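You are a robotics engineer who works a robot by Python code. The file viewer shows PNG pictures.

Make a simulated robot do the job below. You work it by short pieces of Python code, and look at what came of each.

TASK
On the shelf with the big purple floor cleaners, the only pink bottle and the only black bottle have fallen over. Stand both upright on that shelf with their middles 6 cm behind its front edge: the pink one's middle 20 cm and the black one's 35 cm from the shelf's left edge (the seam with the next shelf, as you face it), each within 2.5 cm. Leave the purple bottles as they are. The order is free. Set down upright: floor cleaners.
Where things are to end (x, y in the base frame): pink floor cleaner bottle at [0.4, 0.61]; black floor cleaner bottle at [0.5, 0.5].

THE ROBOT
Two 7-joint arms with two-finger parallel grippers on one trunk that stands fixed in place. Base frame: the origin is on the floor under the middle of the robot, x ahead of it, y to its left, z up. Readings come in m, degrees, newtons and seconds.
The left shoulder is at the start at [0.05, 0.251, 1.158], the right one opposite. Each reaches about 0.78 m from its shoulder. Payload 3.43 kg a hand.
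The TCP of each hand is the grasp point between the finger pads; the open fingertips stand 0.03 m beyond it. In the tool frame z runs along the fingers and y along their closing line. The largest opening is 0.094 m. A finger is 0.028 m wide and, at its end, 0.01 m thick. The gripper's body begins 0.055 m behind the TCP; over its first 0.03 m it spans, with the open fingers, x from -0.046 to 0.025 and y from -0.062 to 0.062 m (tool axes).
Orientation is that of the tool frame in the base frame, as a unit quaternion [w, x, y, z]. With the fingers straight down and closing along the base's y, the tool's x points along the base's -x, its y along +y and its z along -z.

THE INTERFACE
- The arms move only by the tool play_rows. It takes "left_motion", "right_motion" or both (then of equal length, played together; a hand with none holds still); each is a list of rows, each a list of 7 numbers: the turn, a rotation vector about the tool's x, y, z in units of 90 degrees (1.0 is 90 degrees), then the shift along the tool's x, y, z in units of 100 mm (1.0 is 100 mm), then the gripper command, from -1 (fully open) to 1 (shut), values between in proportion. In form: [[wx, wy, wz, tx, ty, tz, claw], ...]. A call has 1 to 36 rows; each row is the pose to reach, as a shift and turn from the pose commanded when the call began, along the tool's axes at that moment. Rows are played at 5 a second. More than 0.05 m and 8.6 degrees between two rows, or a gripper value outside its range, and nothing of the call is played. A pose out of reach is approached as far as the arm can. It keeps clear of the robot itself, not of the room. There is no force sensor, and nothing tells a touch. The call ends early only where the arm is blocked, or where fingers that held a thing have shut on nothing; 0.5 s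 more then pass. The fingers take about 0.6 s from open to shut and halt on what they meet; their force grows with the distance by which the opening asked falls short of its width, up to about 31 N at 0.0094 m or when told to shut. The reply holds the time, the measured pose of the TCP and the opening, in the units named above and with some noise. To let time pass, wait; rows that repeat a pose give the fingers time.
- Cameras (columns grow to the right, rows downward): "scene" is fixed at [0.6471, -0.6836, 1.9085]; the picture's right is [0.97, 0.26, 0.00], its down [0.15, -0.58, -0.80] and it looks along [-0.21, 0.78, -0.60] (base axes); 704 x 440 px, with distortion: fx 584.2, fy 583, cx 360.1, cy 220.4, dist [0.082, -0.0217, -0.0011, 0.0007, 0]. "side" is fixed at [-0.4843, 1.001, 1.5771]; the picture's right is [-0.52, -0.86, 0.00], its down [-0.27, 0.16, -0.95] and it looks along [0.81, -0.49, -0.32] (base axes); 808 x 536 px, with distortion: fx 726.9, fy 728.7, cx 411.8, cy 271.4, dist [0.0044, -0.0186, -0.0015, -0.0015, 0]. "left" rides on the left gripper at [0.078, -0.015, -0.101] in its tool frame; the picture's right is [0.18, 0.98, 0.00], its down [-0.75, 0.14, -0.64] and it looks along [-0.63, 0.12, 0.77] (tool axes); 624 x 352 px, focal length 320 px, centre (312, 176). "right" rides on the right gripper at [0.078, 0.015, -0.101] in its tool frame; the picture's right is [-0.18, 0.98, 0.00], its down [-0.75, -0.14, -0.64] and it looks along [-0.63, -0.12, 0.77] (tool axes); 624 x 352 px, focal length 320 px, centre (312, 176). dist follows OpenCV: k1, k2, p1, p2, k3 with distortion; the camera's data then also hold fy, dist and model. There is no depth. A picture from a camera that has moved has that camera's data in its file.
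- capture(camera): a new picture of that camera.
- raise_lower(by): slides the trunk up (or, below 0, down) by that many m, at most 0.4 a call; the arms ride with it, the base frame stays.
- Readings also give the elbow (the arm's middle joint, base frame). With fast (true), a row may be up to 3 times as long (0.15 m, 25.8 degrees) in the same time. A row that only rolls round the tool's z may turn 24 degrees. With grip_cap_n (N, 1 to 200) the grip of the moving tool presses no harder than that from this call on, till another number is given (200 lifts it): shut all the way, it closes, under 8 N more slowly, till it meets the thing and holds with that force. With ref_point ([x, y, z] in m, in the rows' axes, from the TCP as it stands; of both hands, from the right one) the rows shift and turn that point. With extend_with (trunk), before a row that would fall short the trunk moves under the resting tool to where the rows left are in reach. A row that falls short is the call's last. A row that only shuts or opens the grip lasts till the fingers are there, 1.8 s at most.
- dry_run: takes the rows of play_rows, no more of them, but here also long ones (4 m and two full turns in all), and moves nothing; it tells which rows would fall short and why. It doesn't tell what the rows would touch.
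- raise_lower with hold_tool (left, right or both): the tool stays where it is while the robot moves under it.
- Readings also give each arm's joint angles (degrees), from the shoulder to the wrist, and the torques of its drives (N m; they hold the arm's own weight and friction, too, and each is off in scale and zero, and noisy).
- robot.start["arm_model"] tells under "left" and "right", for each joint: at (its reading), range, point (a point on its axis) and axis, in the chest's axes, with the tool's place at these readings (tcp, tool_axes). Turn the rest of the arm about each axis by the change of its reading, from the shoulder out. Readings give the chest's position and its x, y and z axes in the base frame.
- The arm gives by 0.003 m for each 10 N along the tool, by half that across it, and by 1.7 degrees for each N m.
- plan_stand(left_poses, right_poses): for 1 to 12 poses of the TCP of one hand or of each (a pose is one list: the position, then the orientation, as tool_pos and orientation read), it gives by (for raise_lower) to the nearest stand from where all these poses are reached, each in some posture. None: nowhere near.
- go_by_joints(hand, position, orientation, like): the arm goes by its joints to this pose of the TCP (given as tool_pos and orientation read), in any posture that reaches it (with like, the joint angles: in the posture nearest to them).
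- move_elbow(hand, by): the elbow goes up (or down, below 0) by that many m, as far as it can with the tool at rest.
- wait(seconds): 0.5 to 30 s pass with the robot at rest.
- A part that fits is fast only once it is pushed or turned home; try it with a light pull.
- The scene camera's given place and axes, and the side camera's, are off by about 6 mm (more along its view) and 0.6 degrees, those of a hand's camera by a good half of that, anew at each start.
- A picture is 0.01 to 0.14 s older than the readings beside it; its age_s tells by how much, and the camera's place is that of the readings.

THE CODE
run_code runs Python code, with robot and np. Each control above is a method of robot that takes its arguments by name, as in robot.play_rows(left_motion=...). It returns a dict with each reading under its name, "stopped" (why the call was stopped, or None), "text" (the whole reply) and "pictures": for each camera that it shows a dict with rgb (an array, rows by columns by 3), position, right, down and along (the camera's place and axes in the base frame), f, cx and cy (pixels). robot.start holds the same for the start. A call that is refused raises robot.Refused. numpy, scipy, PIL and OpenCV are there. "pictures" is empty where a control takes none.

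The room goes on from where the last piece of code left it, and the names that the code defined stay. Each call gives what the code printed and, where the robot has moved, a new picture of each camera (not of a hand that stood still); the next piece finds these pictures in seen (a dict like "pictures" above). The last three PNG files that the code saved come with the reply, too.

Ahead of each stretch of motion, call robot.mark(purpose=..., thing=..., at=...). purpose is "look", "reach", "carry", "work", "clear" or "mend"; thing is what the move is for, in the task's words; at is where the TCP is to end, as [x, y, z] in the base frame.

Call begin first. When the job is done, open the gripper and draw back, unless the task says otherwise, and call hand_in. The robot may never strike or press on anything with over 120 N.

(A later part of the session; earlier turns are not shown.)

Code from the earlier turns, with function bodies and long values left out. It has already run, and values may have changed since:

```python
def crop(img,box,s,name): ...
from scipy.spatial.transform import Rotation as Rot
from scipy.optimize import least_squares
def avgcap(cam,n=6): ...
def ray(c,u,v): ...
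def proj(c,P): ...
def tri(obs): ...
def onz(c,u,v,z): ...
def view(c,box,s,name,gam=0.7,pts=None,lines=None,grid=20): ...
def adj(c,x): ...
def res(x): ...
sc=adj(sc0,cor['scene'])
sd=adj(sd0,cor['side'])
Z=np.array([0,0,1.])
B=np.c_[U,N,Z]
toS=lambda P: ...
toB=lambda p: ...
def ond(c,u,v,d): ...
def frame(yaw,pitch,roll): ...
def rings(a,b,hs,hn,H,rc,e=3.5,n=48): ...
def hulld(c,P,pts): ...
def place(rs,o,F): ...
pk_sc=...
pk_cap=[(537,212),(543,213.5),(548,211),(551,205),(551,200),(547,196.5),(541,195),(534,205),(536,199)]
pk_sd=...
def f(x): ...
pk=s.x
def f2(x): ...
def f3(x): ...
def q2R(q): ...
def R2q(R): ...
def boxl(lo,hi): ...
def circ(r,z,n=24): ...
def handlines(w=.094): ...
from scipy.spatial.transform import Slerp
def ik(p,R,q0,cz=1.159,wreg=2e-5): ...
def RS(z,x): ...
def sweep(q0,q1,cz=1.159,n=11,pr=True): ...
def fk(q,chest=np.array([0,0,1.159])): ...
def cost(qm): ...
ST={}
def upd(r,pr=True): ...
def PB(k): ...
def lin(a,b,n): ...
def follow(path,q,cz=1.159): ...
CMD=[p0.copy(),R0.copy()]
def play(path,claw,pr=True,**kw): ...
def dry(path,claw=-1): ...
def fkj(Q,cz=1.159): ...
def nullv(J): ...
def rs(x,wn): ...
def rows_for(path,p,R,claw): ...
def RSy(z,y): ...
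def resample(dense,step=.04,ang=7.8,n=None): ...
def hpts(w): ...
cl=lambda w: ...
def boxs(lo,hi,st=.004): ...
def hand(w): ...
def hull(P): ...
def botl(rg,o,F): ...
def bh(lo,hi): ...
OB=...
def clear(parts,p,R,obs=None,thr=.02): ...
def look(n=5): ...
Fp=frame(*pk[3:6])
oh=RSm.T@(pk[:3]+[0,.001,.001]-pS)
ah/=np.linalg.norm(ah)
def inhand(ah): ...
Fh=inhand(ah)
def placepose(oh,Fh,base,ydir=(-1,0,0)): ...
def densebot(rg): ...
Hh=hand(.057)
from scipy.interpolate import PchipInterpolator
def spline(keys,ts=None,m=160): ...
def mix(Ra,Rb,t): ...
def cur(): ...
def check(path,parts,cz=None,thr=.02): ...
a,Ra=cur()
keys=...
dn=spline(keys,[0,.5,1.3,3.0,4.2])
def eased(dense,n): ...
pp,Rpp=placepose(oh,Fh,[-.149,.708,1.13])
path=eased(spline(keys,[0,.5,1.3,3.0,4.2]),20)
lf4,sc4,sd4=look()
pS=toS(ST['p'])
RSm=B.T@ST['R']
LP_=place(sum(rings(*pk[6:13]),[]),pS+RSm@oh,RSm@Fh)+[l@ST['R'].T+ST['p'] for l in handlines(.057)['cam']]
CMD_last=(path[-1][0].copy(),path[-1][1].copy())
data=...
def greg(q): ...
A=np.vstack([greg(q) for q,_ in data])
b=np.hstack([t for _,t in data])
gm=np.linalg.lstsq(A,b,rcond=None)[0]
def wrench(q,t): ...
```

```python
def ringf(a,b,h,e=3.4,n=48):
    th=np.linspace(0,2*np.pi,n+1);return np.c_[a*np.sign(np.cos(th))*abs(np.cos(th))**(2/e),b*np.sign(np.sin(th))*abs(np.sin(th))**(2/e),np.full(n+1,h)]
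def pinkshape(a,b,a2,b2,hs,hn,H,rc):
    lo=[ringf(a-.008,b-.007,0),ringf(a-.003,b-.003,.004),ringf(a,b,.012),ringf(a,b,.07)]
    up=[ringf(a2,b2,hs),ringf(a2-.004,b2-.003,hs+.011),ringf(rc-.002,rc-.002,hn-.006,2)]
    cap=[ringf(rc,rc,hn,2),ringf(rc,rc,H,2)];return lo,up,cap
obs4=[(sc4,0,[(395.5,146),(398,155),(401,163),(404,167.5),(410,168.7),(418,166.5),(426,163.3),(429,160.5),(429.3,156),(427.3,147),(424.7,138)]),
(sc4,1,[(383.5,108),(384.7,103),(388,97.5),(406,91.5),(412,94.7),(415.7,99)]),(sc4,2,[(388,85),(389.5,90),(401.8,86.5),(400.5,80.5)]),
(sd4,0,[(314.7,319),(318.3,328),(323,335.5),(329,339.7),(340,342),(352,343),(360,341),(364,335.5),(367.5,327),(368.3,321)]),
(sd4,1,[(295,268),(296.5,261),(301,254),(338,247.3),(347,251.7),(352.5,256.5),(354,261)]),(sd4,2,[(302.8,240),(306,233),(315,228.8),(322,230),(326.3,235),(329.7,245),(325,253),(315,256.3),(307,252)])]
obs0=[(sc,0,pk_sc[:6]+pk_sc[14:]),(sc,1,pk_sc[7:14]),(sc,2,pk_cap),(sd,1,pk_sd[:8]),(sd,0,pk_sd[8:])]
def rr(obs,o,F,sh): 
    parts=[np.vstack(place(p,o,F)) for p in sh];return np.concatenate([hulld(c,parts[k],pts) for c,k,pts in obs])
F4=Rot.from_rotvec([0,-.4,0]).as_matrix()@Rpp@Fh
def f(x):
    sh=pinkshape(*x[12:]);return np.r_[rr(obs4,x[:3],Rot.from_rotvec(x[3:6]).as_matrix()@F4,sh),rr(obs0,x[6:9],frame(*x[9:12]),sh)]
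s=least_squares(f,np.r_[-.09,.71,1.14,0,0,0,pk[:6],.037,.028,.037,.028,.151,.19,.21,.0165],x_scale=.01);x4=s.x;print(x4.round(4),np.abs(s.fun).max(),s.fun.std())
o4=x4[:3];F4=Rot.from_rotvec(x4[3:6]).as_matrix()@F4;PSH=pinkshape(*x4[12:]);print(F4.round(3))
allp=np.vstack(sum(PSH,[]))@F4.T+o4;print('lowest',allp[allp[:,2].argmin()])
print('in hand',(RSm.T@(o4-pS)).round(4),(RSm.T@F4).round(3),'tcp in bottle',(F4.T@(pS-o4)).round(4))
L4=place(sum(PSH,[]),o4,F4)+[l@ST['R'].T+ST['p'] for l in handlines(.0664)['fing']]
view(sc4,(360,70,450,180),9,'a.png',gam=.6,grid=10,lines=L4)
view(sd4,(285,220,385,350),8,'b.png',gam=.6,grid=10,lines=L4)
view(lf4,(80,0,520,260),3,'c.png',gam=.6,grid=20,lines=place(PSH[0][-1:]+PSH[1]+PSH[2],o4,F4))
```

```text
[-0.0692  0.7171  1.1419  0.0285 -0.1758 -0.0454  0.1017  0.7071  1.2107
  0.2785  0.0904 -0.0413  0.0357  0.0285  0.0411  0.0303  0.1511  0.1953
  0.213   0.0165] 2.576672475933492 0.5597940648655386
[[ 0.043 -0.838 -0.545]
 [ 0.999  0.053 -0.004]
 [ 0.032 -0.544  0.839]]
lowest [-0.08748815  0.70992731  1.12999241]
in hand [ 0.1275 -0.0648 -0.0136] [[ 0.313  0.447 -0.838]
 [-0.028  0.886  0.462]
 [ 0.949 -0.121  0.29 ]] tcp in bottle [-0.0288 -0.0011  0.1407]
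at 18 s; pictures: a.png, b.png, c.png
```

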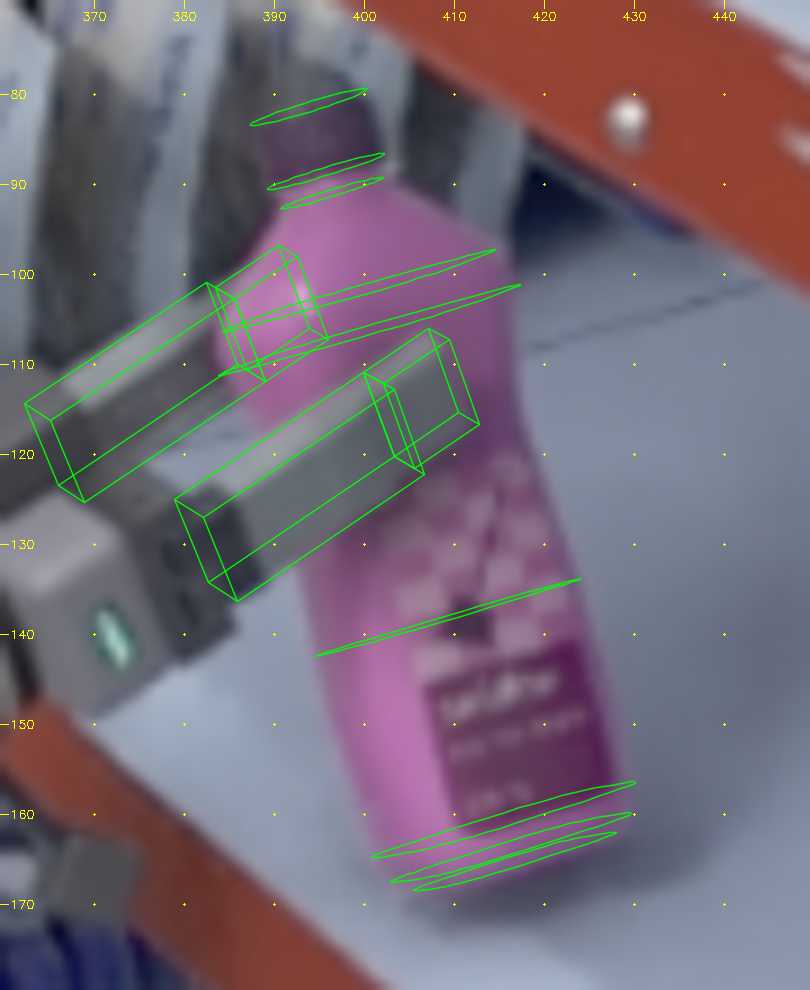

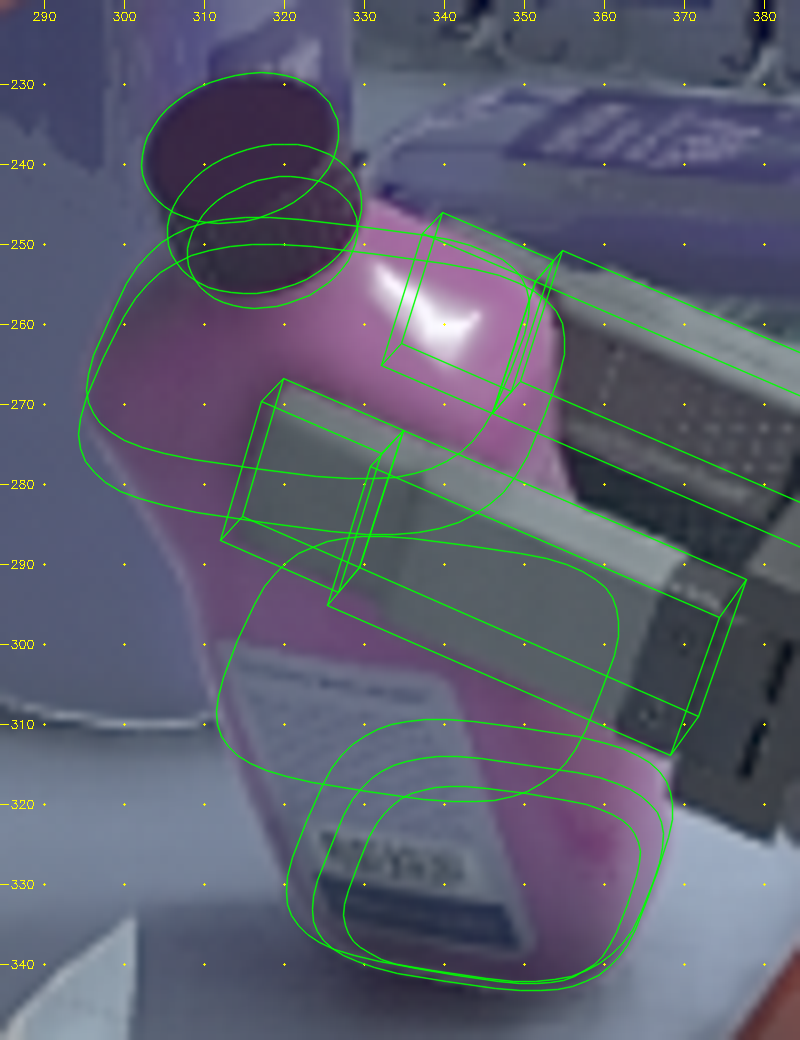

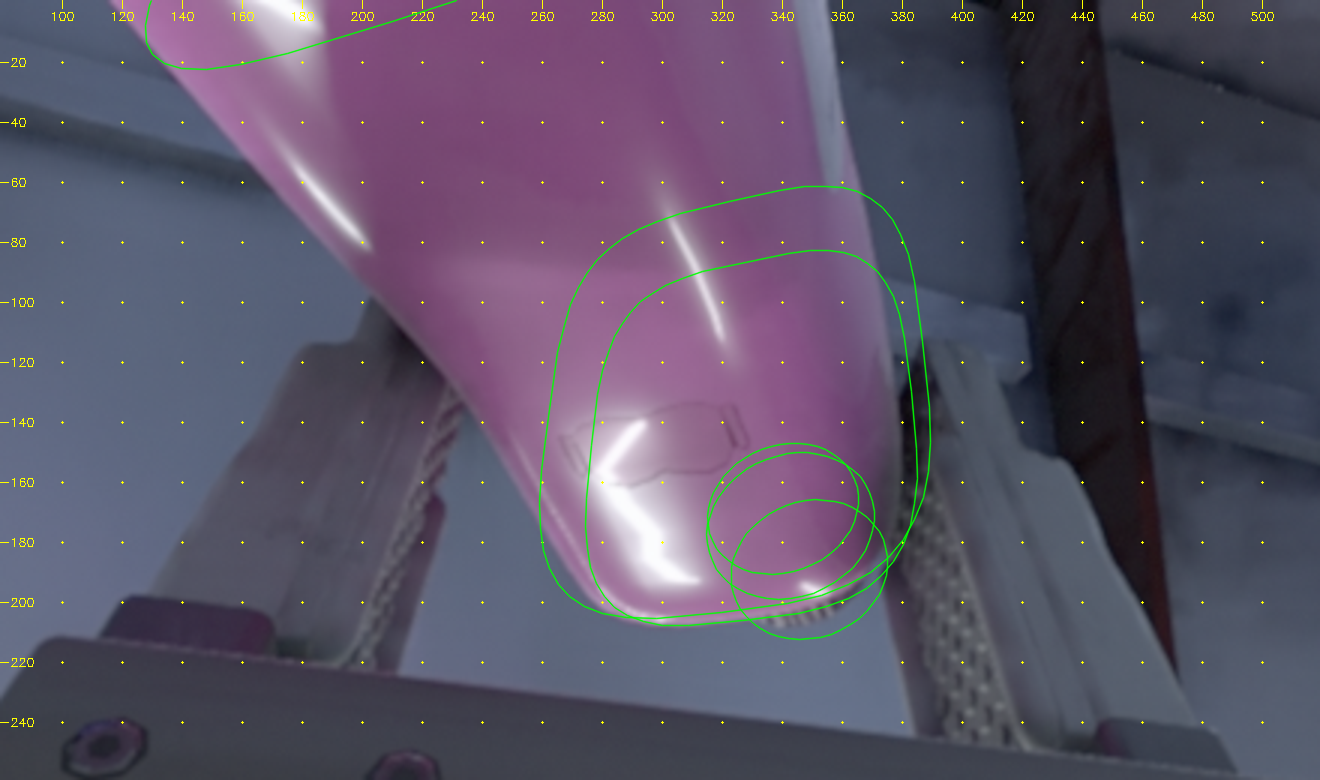

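```python
for dv in ([0,0,.6],[0,0,-.6],[0,.4,0]):
    row=rows_for([(CMD_last[0]+toB(dv),CMD_last[1])],*CMD_last,1)
    out=[]
    for p,R in (CMD_last,(ST['p'],ST['R'])):
        W=p+R@(np.array(row[0][3:6])*.1)-.19*R[:,2];out.append(round(np.linalg.norm(W-[.05,.2511,1.159])-.5868,4))
    print(out,robot.dry_run(left_motion=row)['text'])
```

```text
[np.float64(0.1091), np.float64(0.1031)] left hand would fall short: row 1 (row 1: the arm is stretched; short by 0.124 m and 0.0 degrees; no clear posture reaches the last pose from here; with extend_with the robot looks for a place from which the rows are in reach)
[np.float64(0.0622), np.float64(0.0629)] left hand would fall short: row 1 (row 1: the arm is stretched; short by 0.07 m and 0.0 degrees; the last pose is in reach with the trunk moved by -0.15 m; with extend_with the robot looks for a place from which the rows are in reach)
[np.float64(0.117), np.float64(0.1111)] left hand would fall short: row 1 (row 1: the arm is stretched; short by 0.119 m and 0.0 degrees; no clear posture reaches the last pose from here; with extend_with the robot looks for a place from which the rows are in reach)
at 18 s; pictures: scene, side
```

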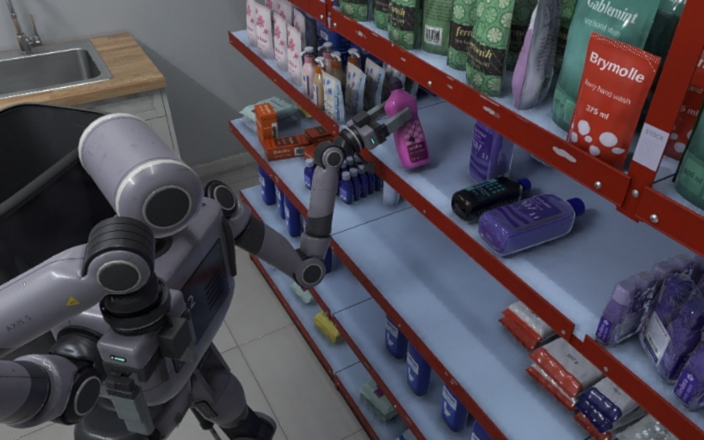

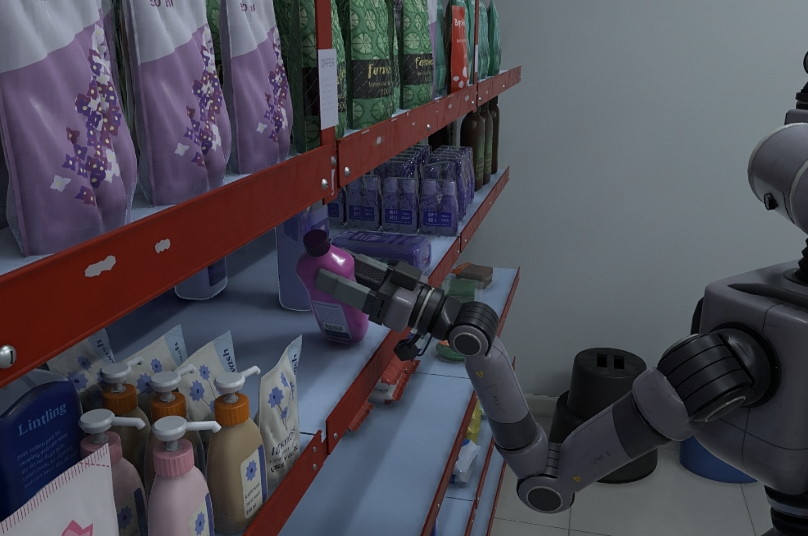

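```python
def play(path,claw,pr=True,**kw):
    rows=rows_for(path,CMD[0],CMD[1],claw)
    r=robot.play_rows(left_motion=rows,**kw);upd(r,pr)
    ang=np.degrees(Rot.from_matrix(ST['R'].T@path[-1][1]).magnitude())
    print(' err',toS(ST['p']-path[-1][0]).round(4),round(ang,2),'wrench',wrench(ST['q'],ST['left_joint torques']))
    if r['stopped'] is None: CMD[0],CMD[1]=path[-1][0].copy(),path[-1][1].copy()
    else: CMD[0],CMD[1]=ST['p'].copy(),ST['R'].copy();print(r['text'])
    return r
CMD[:]=[CMD_last[0].copy(),CMD_last[1].copy()]
path=[(toB(p),B@Rpp) for p in [(-.144,.697,1.2455),(-.136,.696,1.250),(-.127,.6955,1.253),(-.118,.695,1.2555),(-.110,.695,1.257)]]
robot.mark(purpose='mend',thing='pink floor cleaner bottle',at=toB([-.07,.695,1.26]).tolist())
r=play(path,1)
lf5,sc5,sd5=look()
view(sc5,(360,70,450,180),9,'a.png',gam=.6,grid=10)
view(sd5,(285,200,385,350),7,'b.png',gam=.6,grid=10)
```

```text
stopped: None | t 19.4 | tcp S [-0.1152  0.6902  1.2683] w 0.0636 chest [-0.0009, -0.0008, 1.1563]
 x [ 0.001  0.329 -0.944] z [-0.013  0.944  0.329] q [38.1, 13.1, 37.2, 125.4, -4.5, -52.9, -12.5] tq [3.33, -0.62, -2.15, -2.71, 0.58, -2.32, 0.11] elbow [-0.065  0.404  0.943]
 err [-0.0052 -0.0048  0.0113] 2.09 wrench (array([-5.5, -2.2, 13.2]), array([0.57, 0.1 , 0.11]))
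at 19 s; pictures: scene, left, side, a.png, b.png
```

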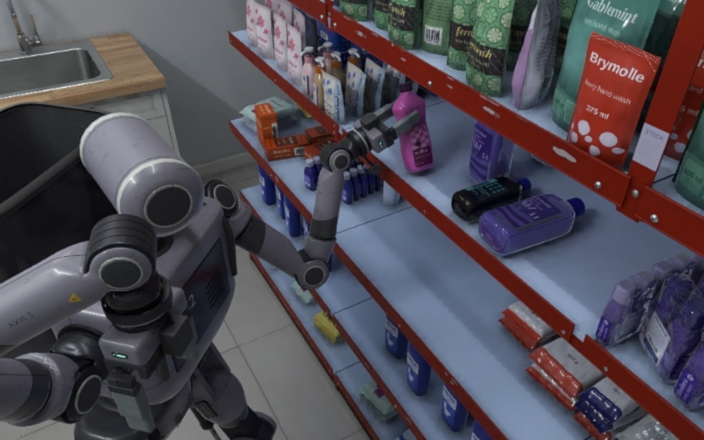

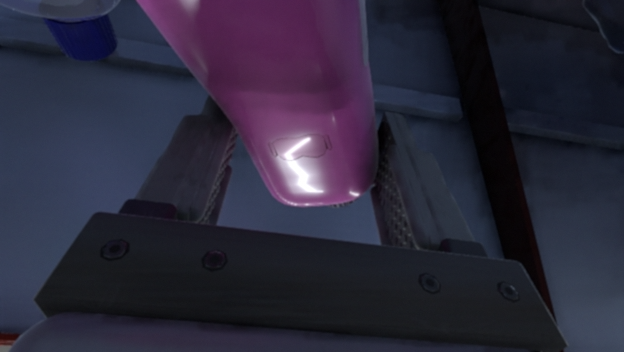

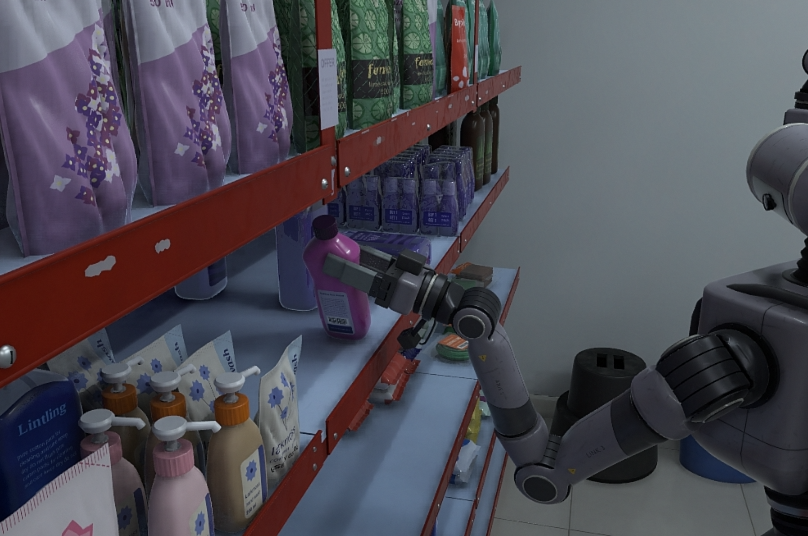

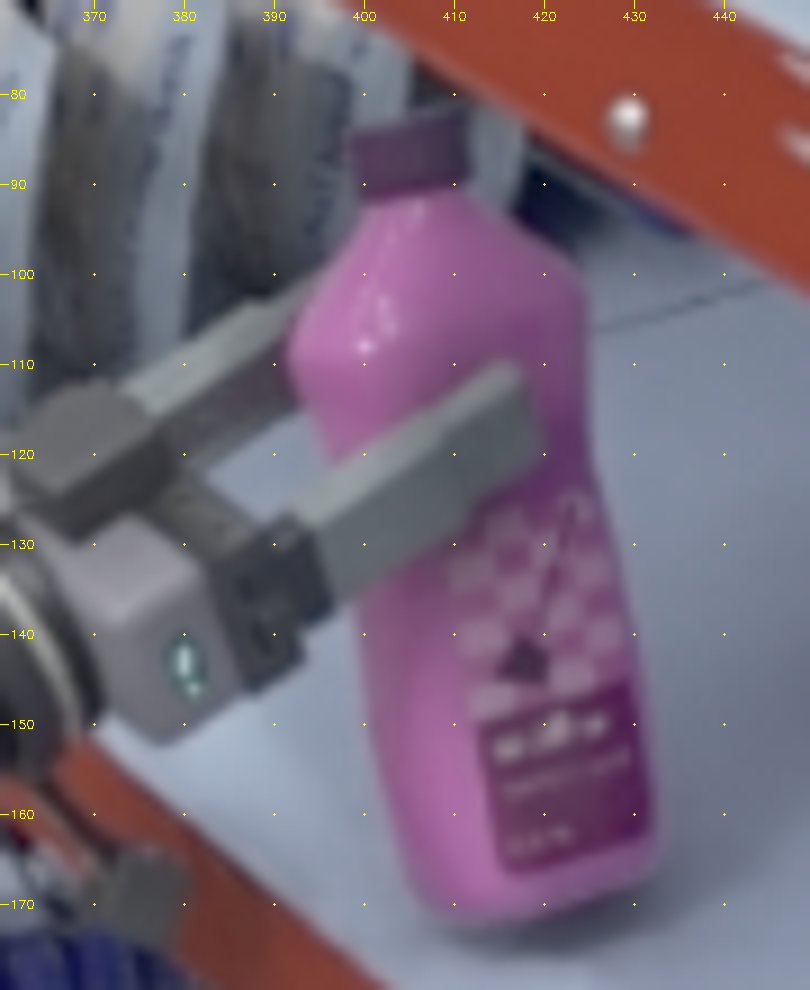

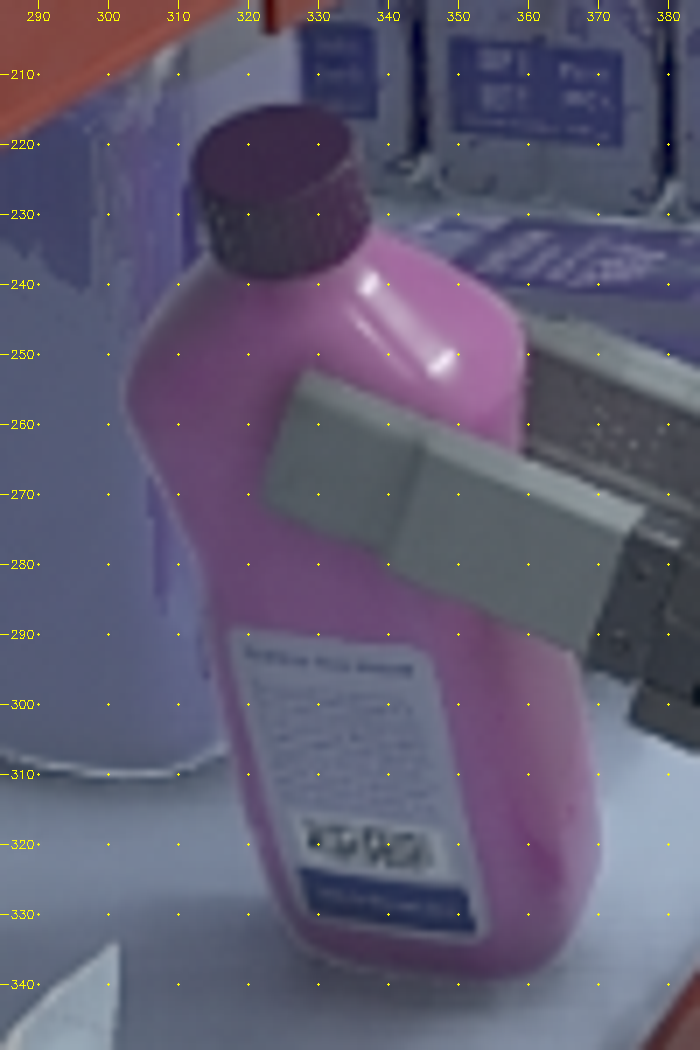

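```python
def fitpose(obs,o,F,sh):
    s=least_squares(lambda x:rr(obs,x[:3],Rot.from_rotvec(x[3:6]).as_matrix()@F,sh),np.r_[o,0,0,0],x_scale=[.01]*3+[.1]*3)
    o=s.x[:3];F=Rot.from_rotvec(s.x[3:6]).as_matrix()@F
    allp=np.vstack(sum(sh,[]))@F.T+o
    print('base',o.round(4),'axis',F[:,2].round(3),'wdir',F[:,0].round(3),'lowest',allp[allp[:,2].argmin()].round(4),'rms',s.fun.std().round(2),'tcp in bottle',(F.T@(toS(ST['p'])-o)).round(4))
    return o,F
obs5=[(sc5,0,[(400.3,150),(402.3,160),(405,168),(408,171.5),(414,172.5),(422,170.3),(430,167),(432.7,163.5),(432.3,157),(430.7,147),(429,139)]),
(sc5,1,[(391.3,109),(393,104),(397,98),(415,93.5),(421,97),(424.5,101.5)]),(sc5,2,[(398.3,86),(399,91),(411.7,89),(411,82)]),
(sd5,0,[(318,310),(321,322),(325,331),(330,336.3),(340,338.7),(353,339.7),(362,337.5),(367,331),(370.3,322),(369.7,312)]),
(sd5,1,[(302.3,256),(304,249),(310,241),(345,236),(354,240.5),(358.7,245),(359.7,250)]),(sd5,2,[(311.7,223),(316,217),(326,214),(332,215.7),(335.3,220),(337.7,229),(333,236.3),(323,239.3),(315,236)])]
o5,F5=fitpose(obs5,o4,F4,PSH)
L5=place(sum(PSH,[]),o5,F5)
view(sc5,(360,70,450,180),9,'a.png',gam=.6,grid=10,lines=L5)
view(sd5,(285,200,385,350),7,'b.png',gam=.6,grid=10,lines=L5)
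view(lf5,(0,0,624,352),2,'c.png',gam=.5)
```

```text
base [-0.0569  0.7172  1.1388] axis [-0.414  0.008  0.91 ] wdir [0.021 1.    0.001] lowest [-0.0764  0.7176  1.1299] rms 0.48 tcp in bottle [-0.0281 -0.0011  0.1418]
at 19 s; pictures: a.png, b.png, c.png
```

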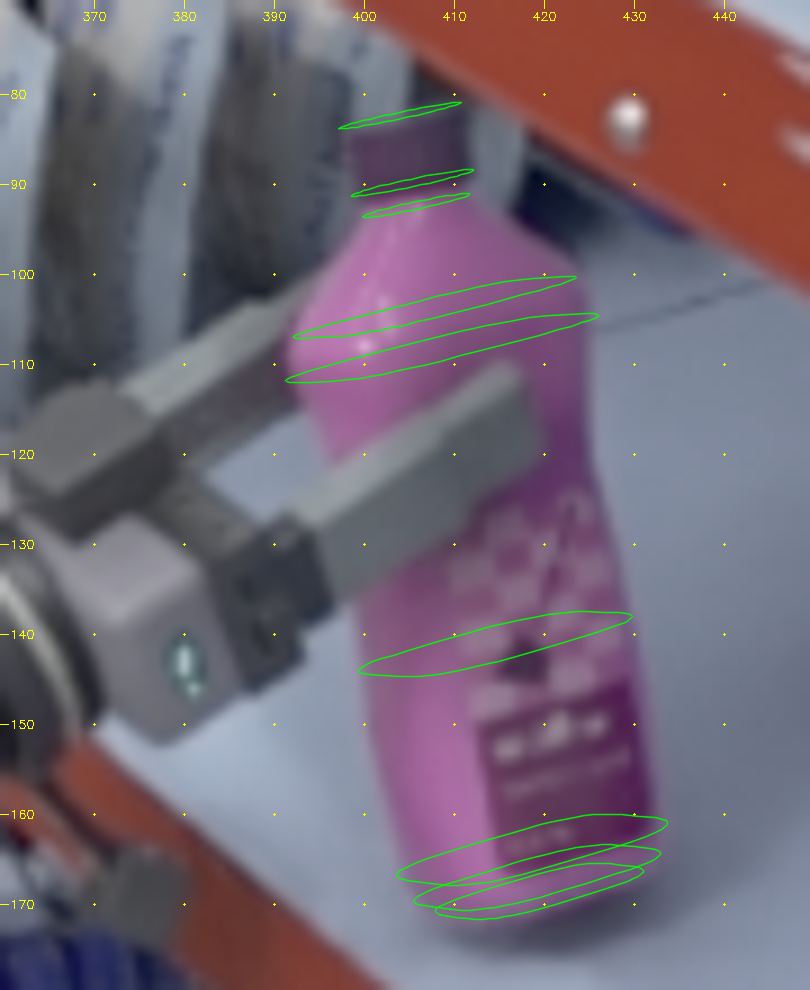

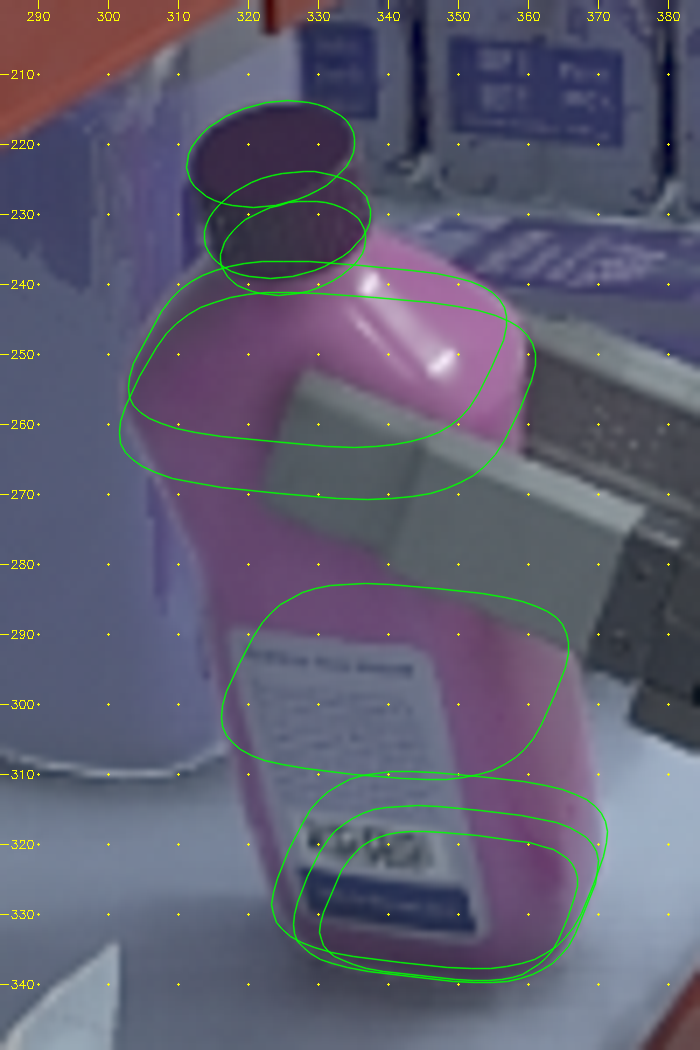

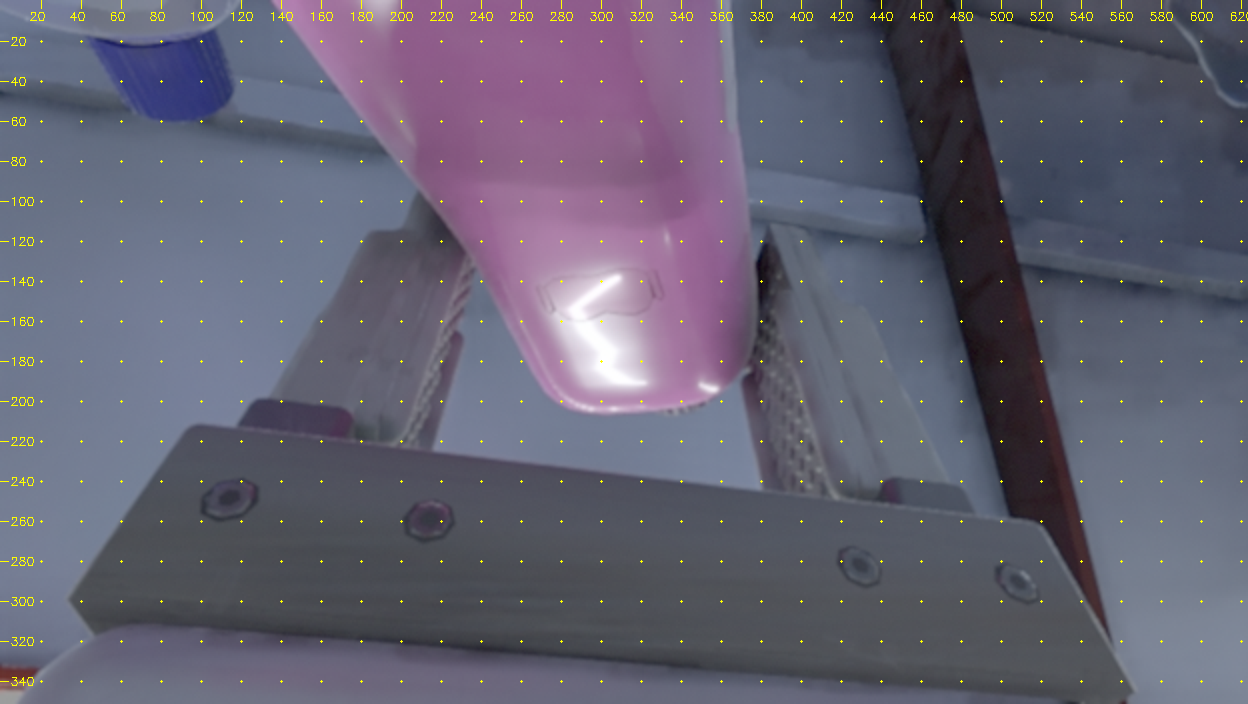

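```python
pS=toS(ST['p']);RSm=B.T@ST['R'];oh=RSm.T@(o5-pS);Fh=RSm.T@F5
PP=np.vstack(sum(PSH,[]))
Fup=np.c_[[0,1,0],[-1,0,0],[0,0,1.]]
def handfor(F,s_tcp,d_base,lift):
    R=F@Fh.T;rel=R@oh;low=(PP@F.T)[:,2].min()
    return np.array([s_tcp,d_base-rel[1],1.13+lift-low-rel[2]]),R
ks=[handfor(mix(F5,Fup,t),s_,d_,l) for t,s_,d_,l in [(.05,-.113,.718,-.004),(.15,-.114,.7165,.001),(.32,-.115,.7155,.004),(.52,-.117,.715,.005),(.72,-.119,.714,.005),(.89,-.121,.7135,.006),(1,-.123,.713,.007)]]
path=[(toB(p),B@R) for p,R in ks]
Hh=hand(.0636);Hh['bot']=PP@Fh.T+oh
check(path,Hh)
robot.mark(purpose='mend',thing='pink floor cleaner bottle',at=path[-1][0].tolist())
r=play(path,1)
lf6,sc6,sd6=look()
pS=toS(ST['p']);RSm=B.T@ST['R'];L6=place(sum(PSH,[]),pS+RSm@oh,RSm@Fh);print(pS+RSm@oh,(RSm@Fh)[:,2])
view(sc6,(360,60,450,180),9,'a.png',gam=.6,grid=10,lines=L6)
view(sd6,(280,200,385,370),7,'b.png',gam=.6,grid=10,lines=L6)
```

```text
[-0.113  0.691  1.265] [ 38.  13.  37. 126.  -4. -53. -13.] 0.0 [-0.07  0.4   0.94] {('cam', 'lip'): 0.0152, ('bot', 'shelf'): -0.004}
[-0.114  0.689  1.272] [ 38.  15.  36. 126.  -3. -54. -14.] 0.0 [-0.07  0.41  0.94] {('cam', 'lip'): 0.0169, ('bot', 'shelf'): 0.001}
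[-0.115  0.688  1.276] [ 37.  18.  36. 126.  -2. -56. -17.] 0.0 [-0.09  0.41  0.94] {('bot', 'shelf'): 0.004}
[-0.117  0.687  1.278] [ 35.  22.  36. 126.   1. -57. -19.] 0.0 [-0.11  0.42  0.94] {('bot', 'shelf'): 0.005}
[-0.119  0.686  1.278] [ 33.  24.  36. 126.   3. -58. -22.] 0.0 [-0.12  0.42  0.94] {('bot', 'shelf'): 0.005}
[-0.121  0.685  1.279] [ 31.  27.  37. 126.   5. -58. -24.] 0.0 [-0.14  0.42  0.94] {('bot', 'shelf'): 0.006}
[-0.123  0.685  1.279] [ 30.  29.  37. 127.   7. -59. -25.] 0.0 [-0.15  0.42  0.94] {('bot', 'shelf'): 0.007}
stopped: None | t 21.8 | tcp S [-0.1226  0.685   1.2813] w 0.0561 chest [0.0, -0.0, 1.1583]
 x [-0.386  0.334 -0.86 ] z [0.105 0.942 0.319] q [29.8, 28.3, 37.1, 126.5, 6.9, -57.9, -24.8] tq [6.92, 6.37, 1.16, 2.01, -0.33, 0.81, -0.27] elbow [-0.15   0.419  0.944]
 err [0.0004 0.0001 0.0025] 0.73 wrench (array([ 3. , -0.5,  3.1]), array([-0.45, -0.3 ,  0.24]))
[-0.12202599  0.71390884  1.13969535] [-0.01109575 -0.00541571  0.99992377]
at 22 s; pictures: scene, left, side, a.png, b.png
```

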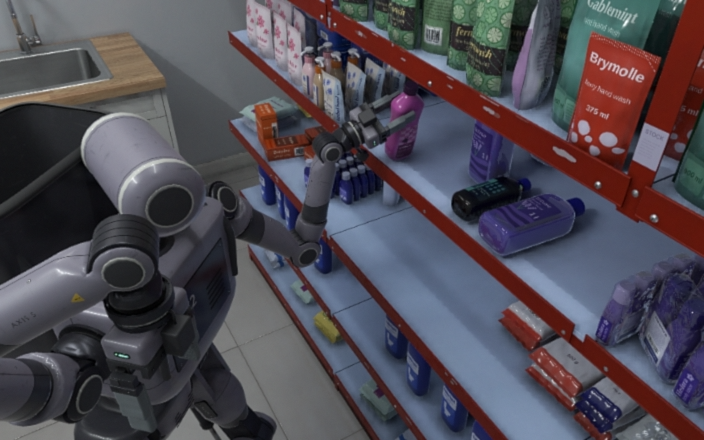

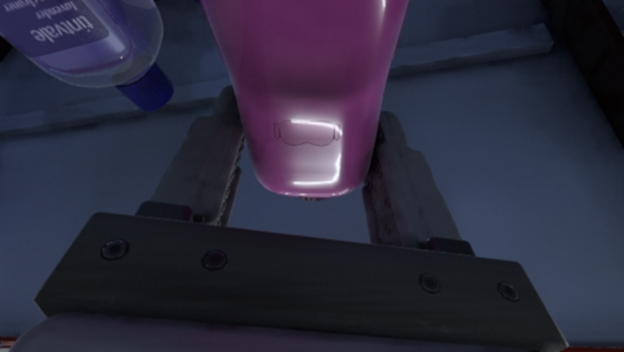

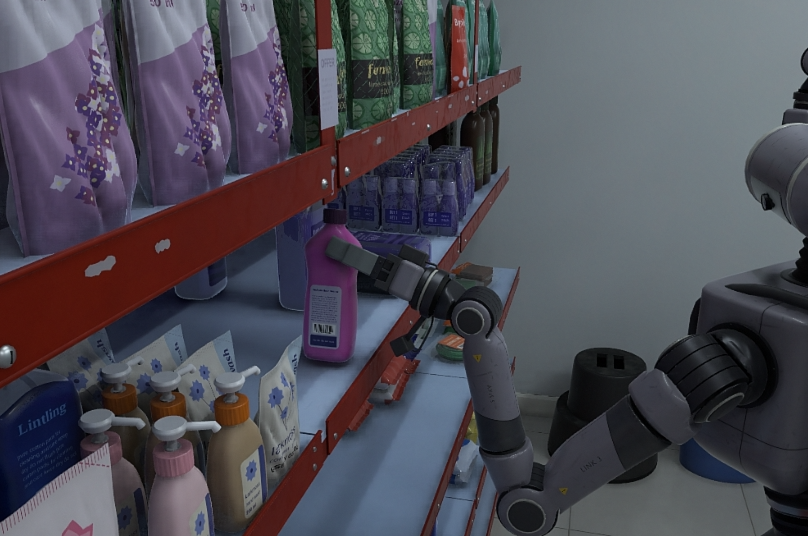

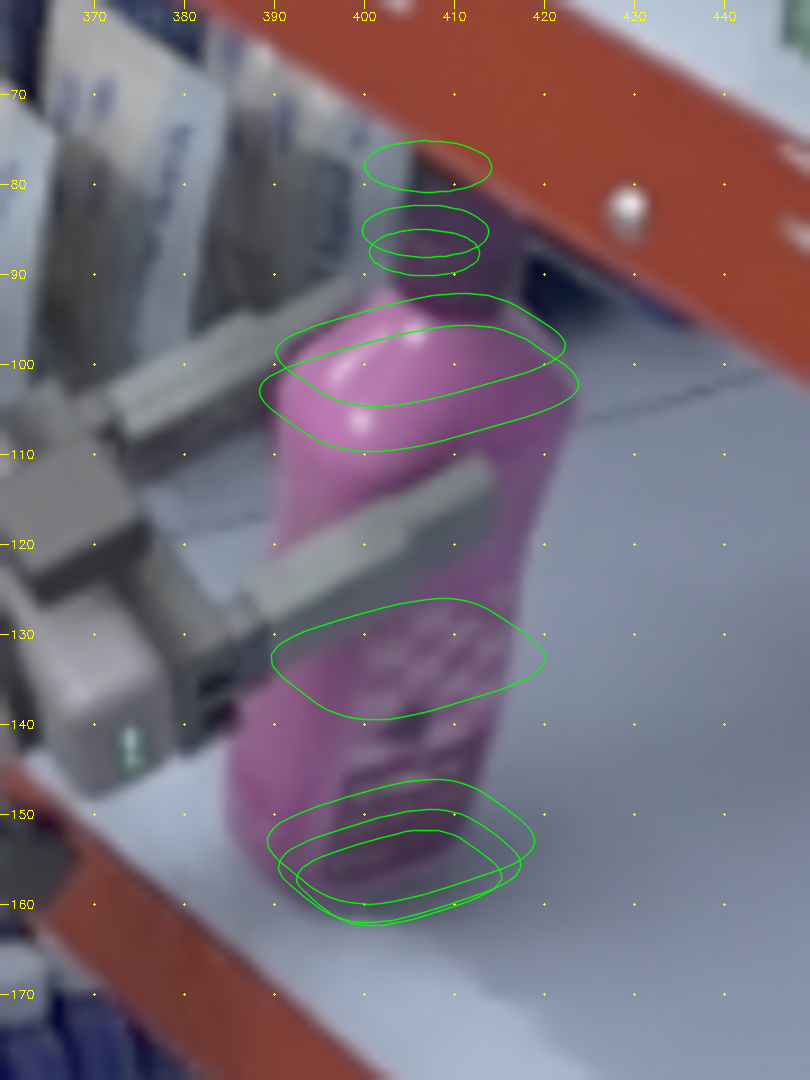

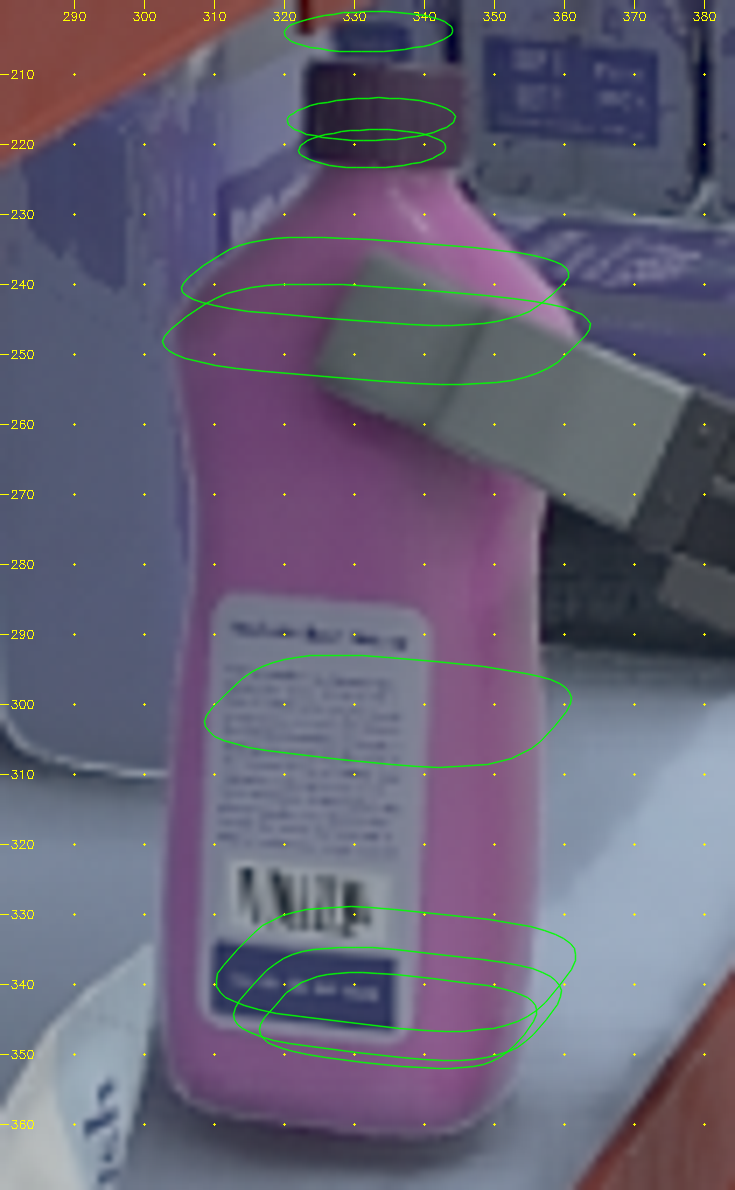

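```python
obs6=[(sc6,0,[(384.5,144),(384.5,151),(387,156),(391,159.5),(396,161),(403,159),(409,156),(412,152),(414,144),(416,135)]),
(sc6,1,[(390.3,104),(392.5,99.5),(398,94.3),(421.5,100),(423.7,104)]),(sc6,2,[(403.3,89),(406,93.5),(411,95.3),(416,93),(417.5,87)]),
(sd6,0,[(303,315),(302,330),(301.7,343),(303.5,353),(308,357.7),(320,360),(340,361.7),(348,359.7),(353,353),(355,343),(356.3,328),(357,312)]),
(sd6,1,[(304,248),(306,242),(315,232),(352,233),(360,244)]),(sd6,2,[(322.7,209),(322.7,221),(334,223.5),(345.5,222),(346,209),(334,208)])]
o6,F6=fitpose(obs6,pS+RSm@oh,RSm@Fh,PSH)
print((RSm.T@F6).round(3))
L6=place(sum(PSH,[]),o6,F6)
view(sc6,(360,60,450,180),9,'a.png',gam=.6,grid=10,lines=L6)
view(sd6,(280,200,385,370),7,'b.png',gam=.6,grid=10,lines=L6)
```

```text
base [-0.1531  0.7153  1.134 ] axis [ 0.206 -0.004  0.979] wdir [0.011 1.    0.001] lowest [-0.132   0.7151  1.1295] rms 0.54 tcp in bottle [-0.0298  0.0002  0.1506]
[[ 0.328  0.204 -0.922]
 [-0.043  0.979  0.201]
 [ 0.944 -0.027  0.33 ]]
at 22 s; pictures: a.png, b.png
```

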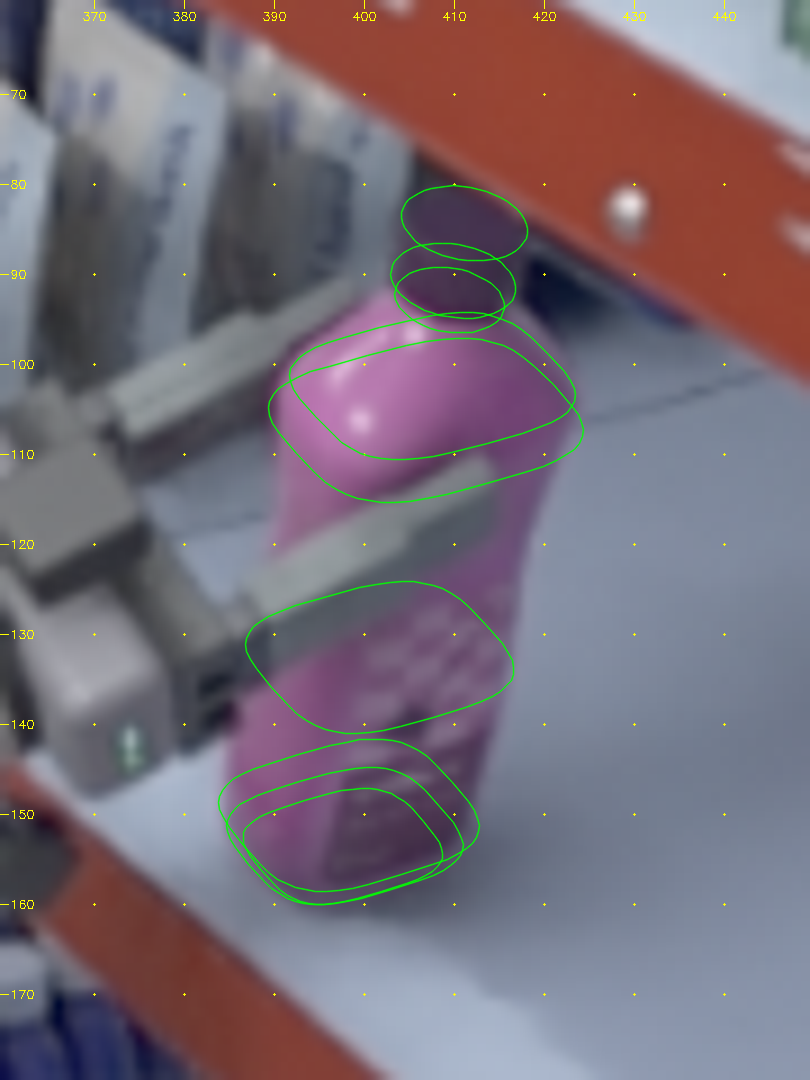

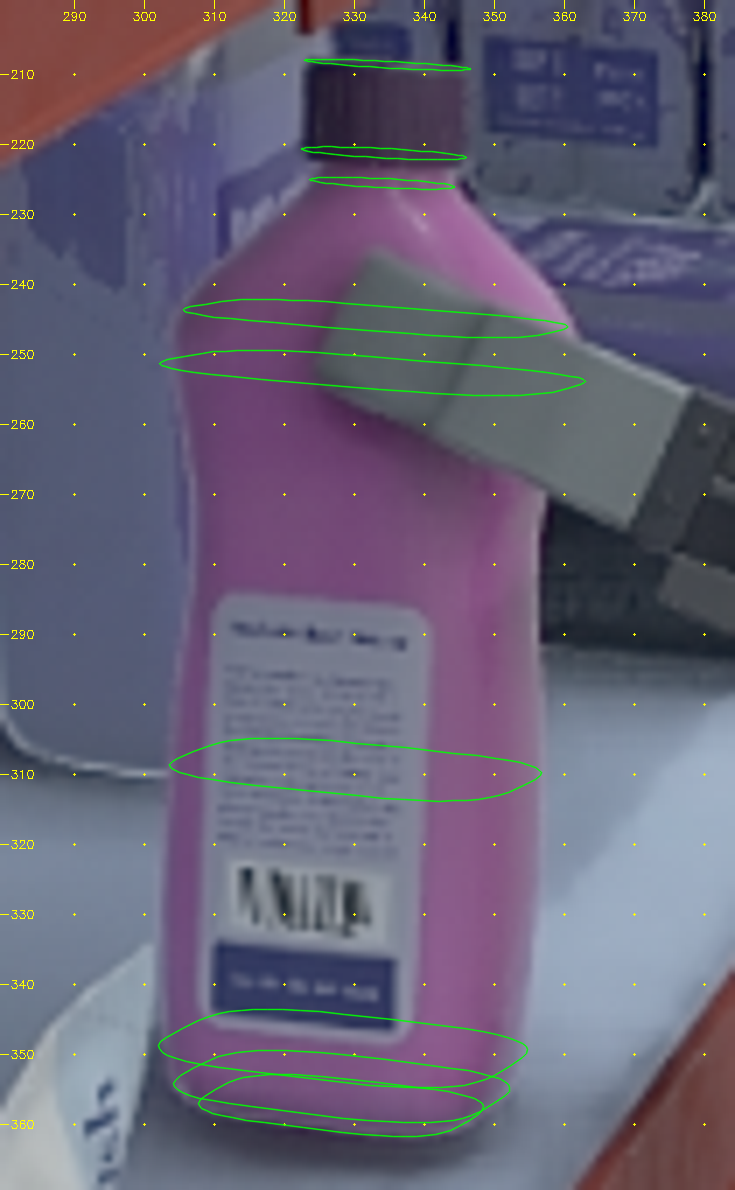

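```python
a,Ra=cur();edge=np.array([-.1325,.715,1.133])
ang=np.arcsin(F6[0,2]);path=[]
for t in(.1,.3,.55,.78,.93,1):
    Rt=Rot.from_rotvec([0,-ang*t,0]).as_matrix();path.append((toB(edge+Rt@(a-edge)+[-.0005*t,0,0]),B@Rt@Ra))
print(toS(path[-1][0]))
robot.mark(purpose='mend',thing='pink floor cleaner bottle',at=path[-1][0].tolist())
r=play(path,1)
lf7,sc7,sd7=look()
L7=place(sum(PSH,[]),np.array([-.154,.715,1.13]),Fup)
view(sc7,(360,60,450,180),9,'a.png',gam=.6,grid=10,lines=L7)
view(sd7,(280,200,385,370),7,'b.png',gam=.6,grid=10,lines=L7)
```

```text
[-0.15368955  0.68490673  1.27759323]
stopped: None | t 23.5 | tcp S [-0.1553  0.686   1.2786] w 0.0561 chest [-0.0001, 0.0001, 1.1583]
 x [-0.201  0.334 -0.921] z [0.036 0.942 0.334] q [32.3, 24.8, 42.2, 126.4, 7.3, -57.1, -20.0] tq [6.47, 5.37, 0.22, 1.6, -0.34, 0.07, -0.33] elbow [-0.131  0.419  0.94 ]
 err [-0.0016  0.0011  0.001 ] 0.74 wrench (array([1.6, 0.6, 3.6]), array([ 0.3 , -0.31, -0.04]))
at 23 s; pictures: scene, left, side, a.png, b.png
```

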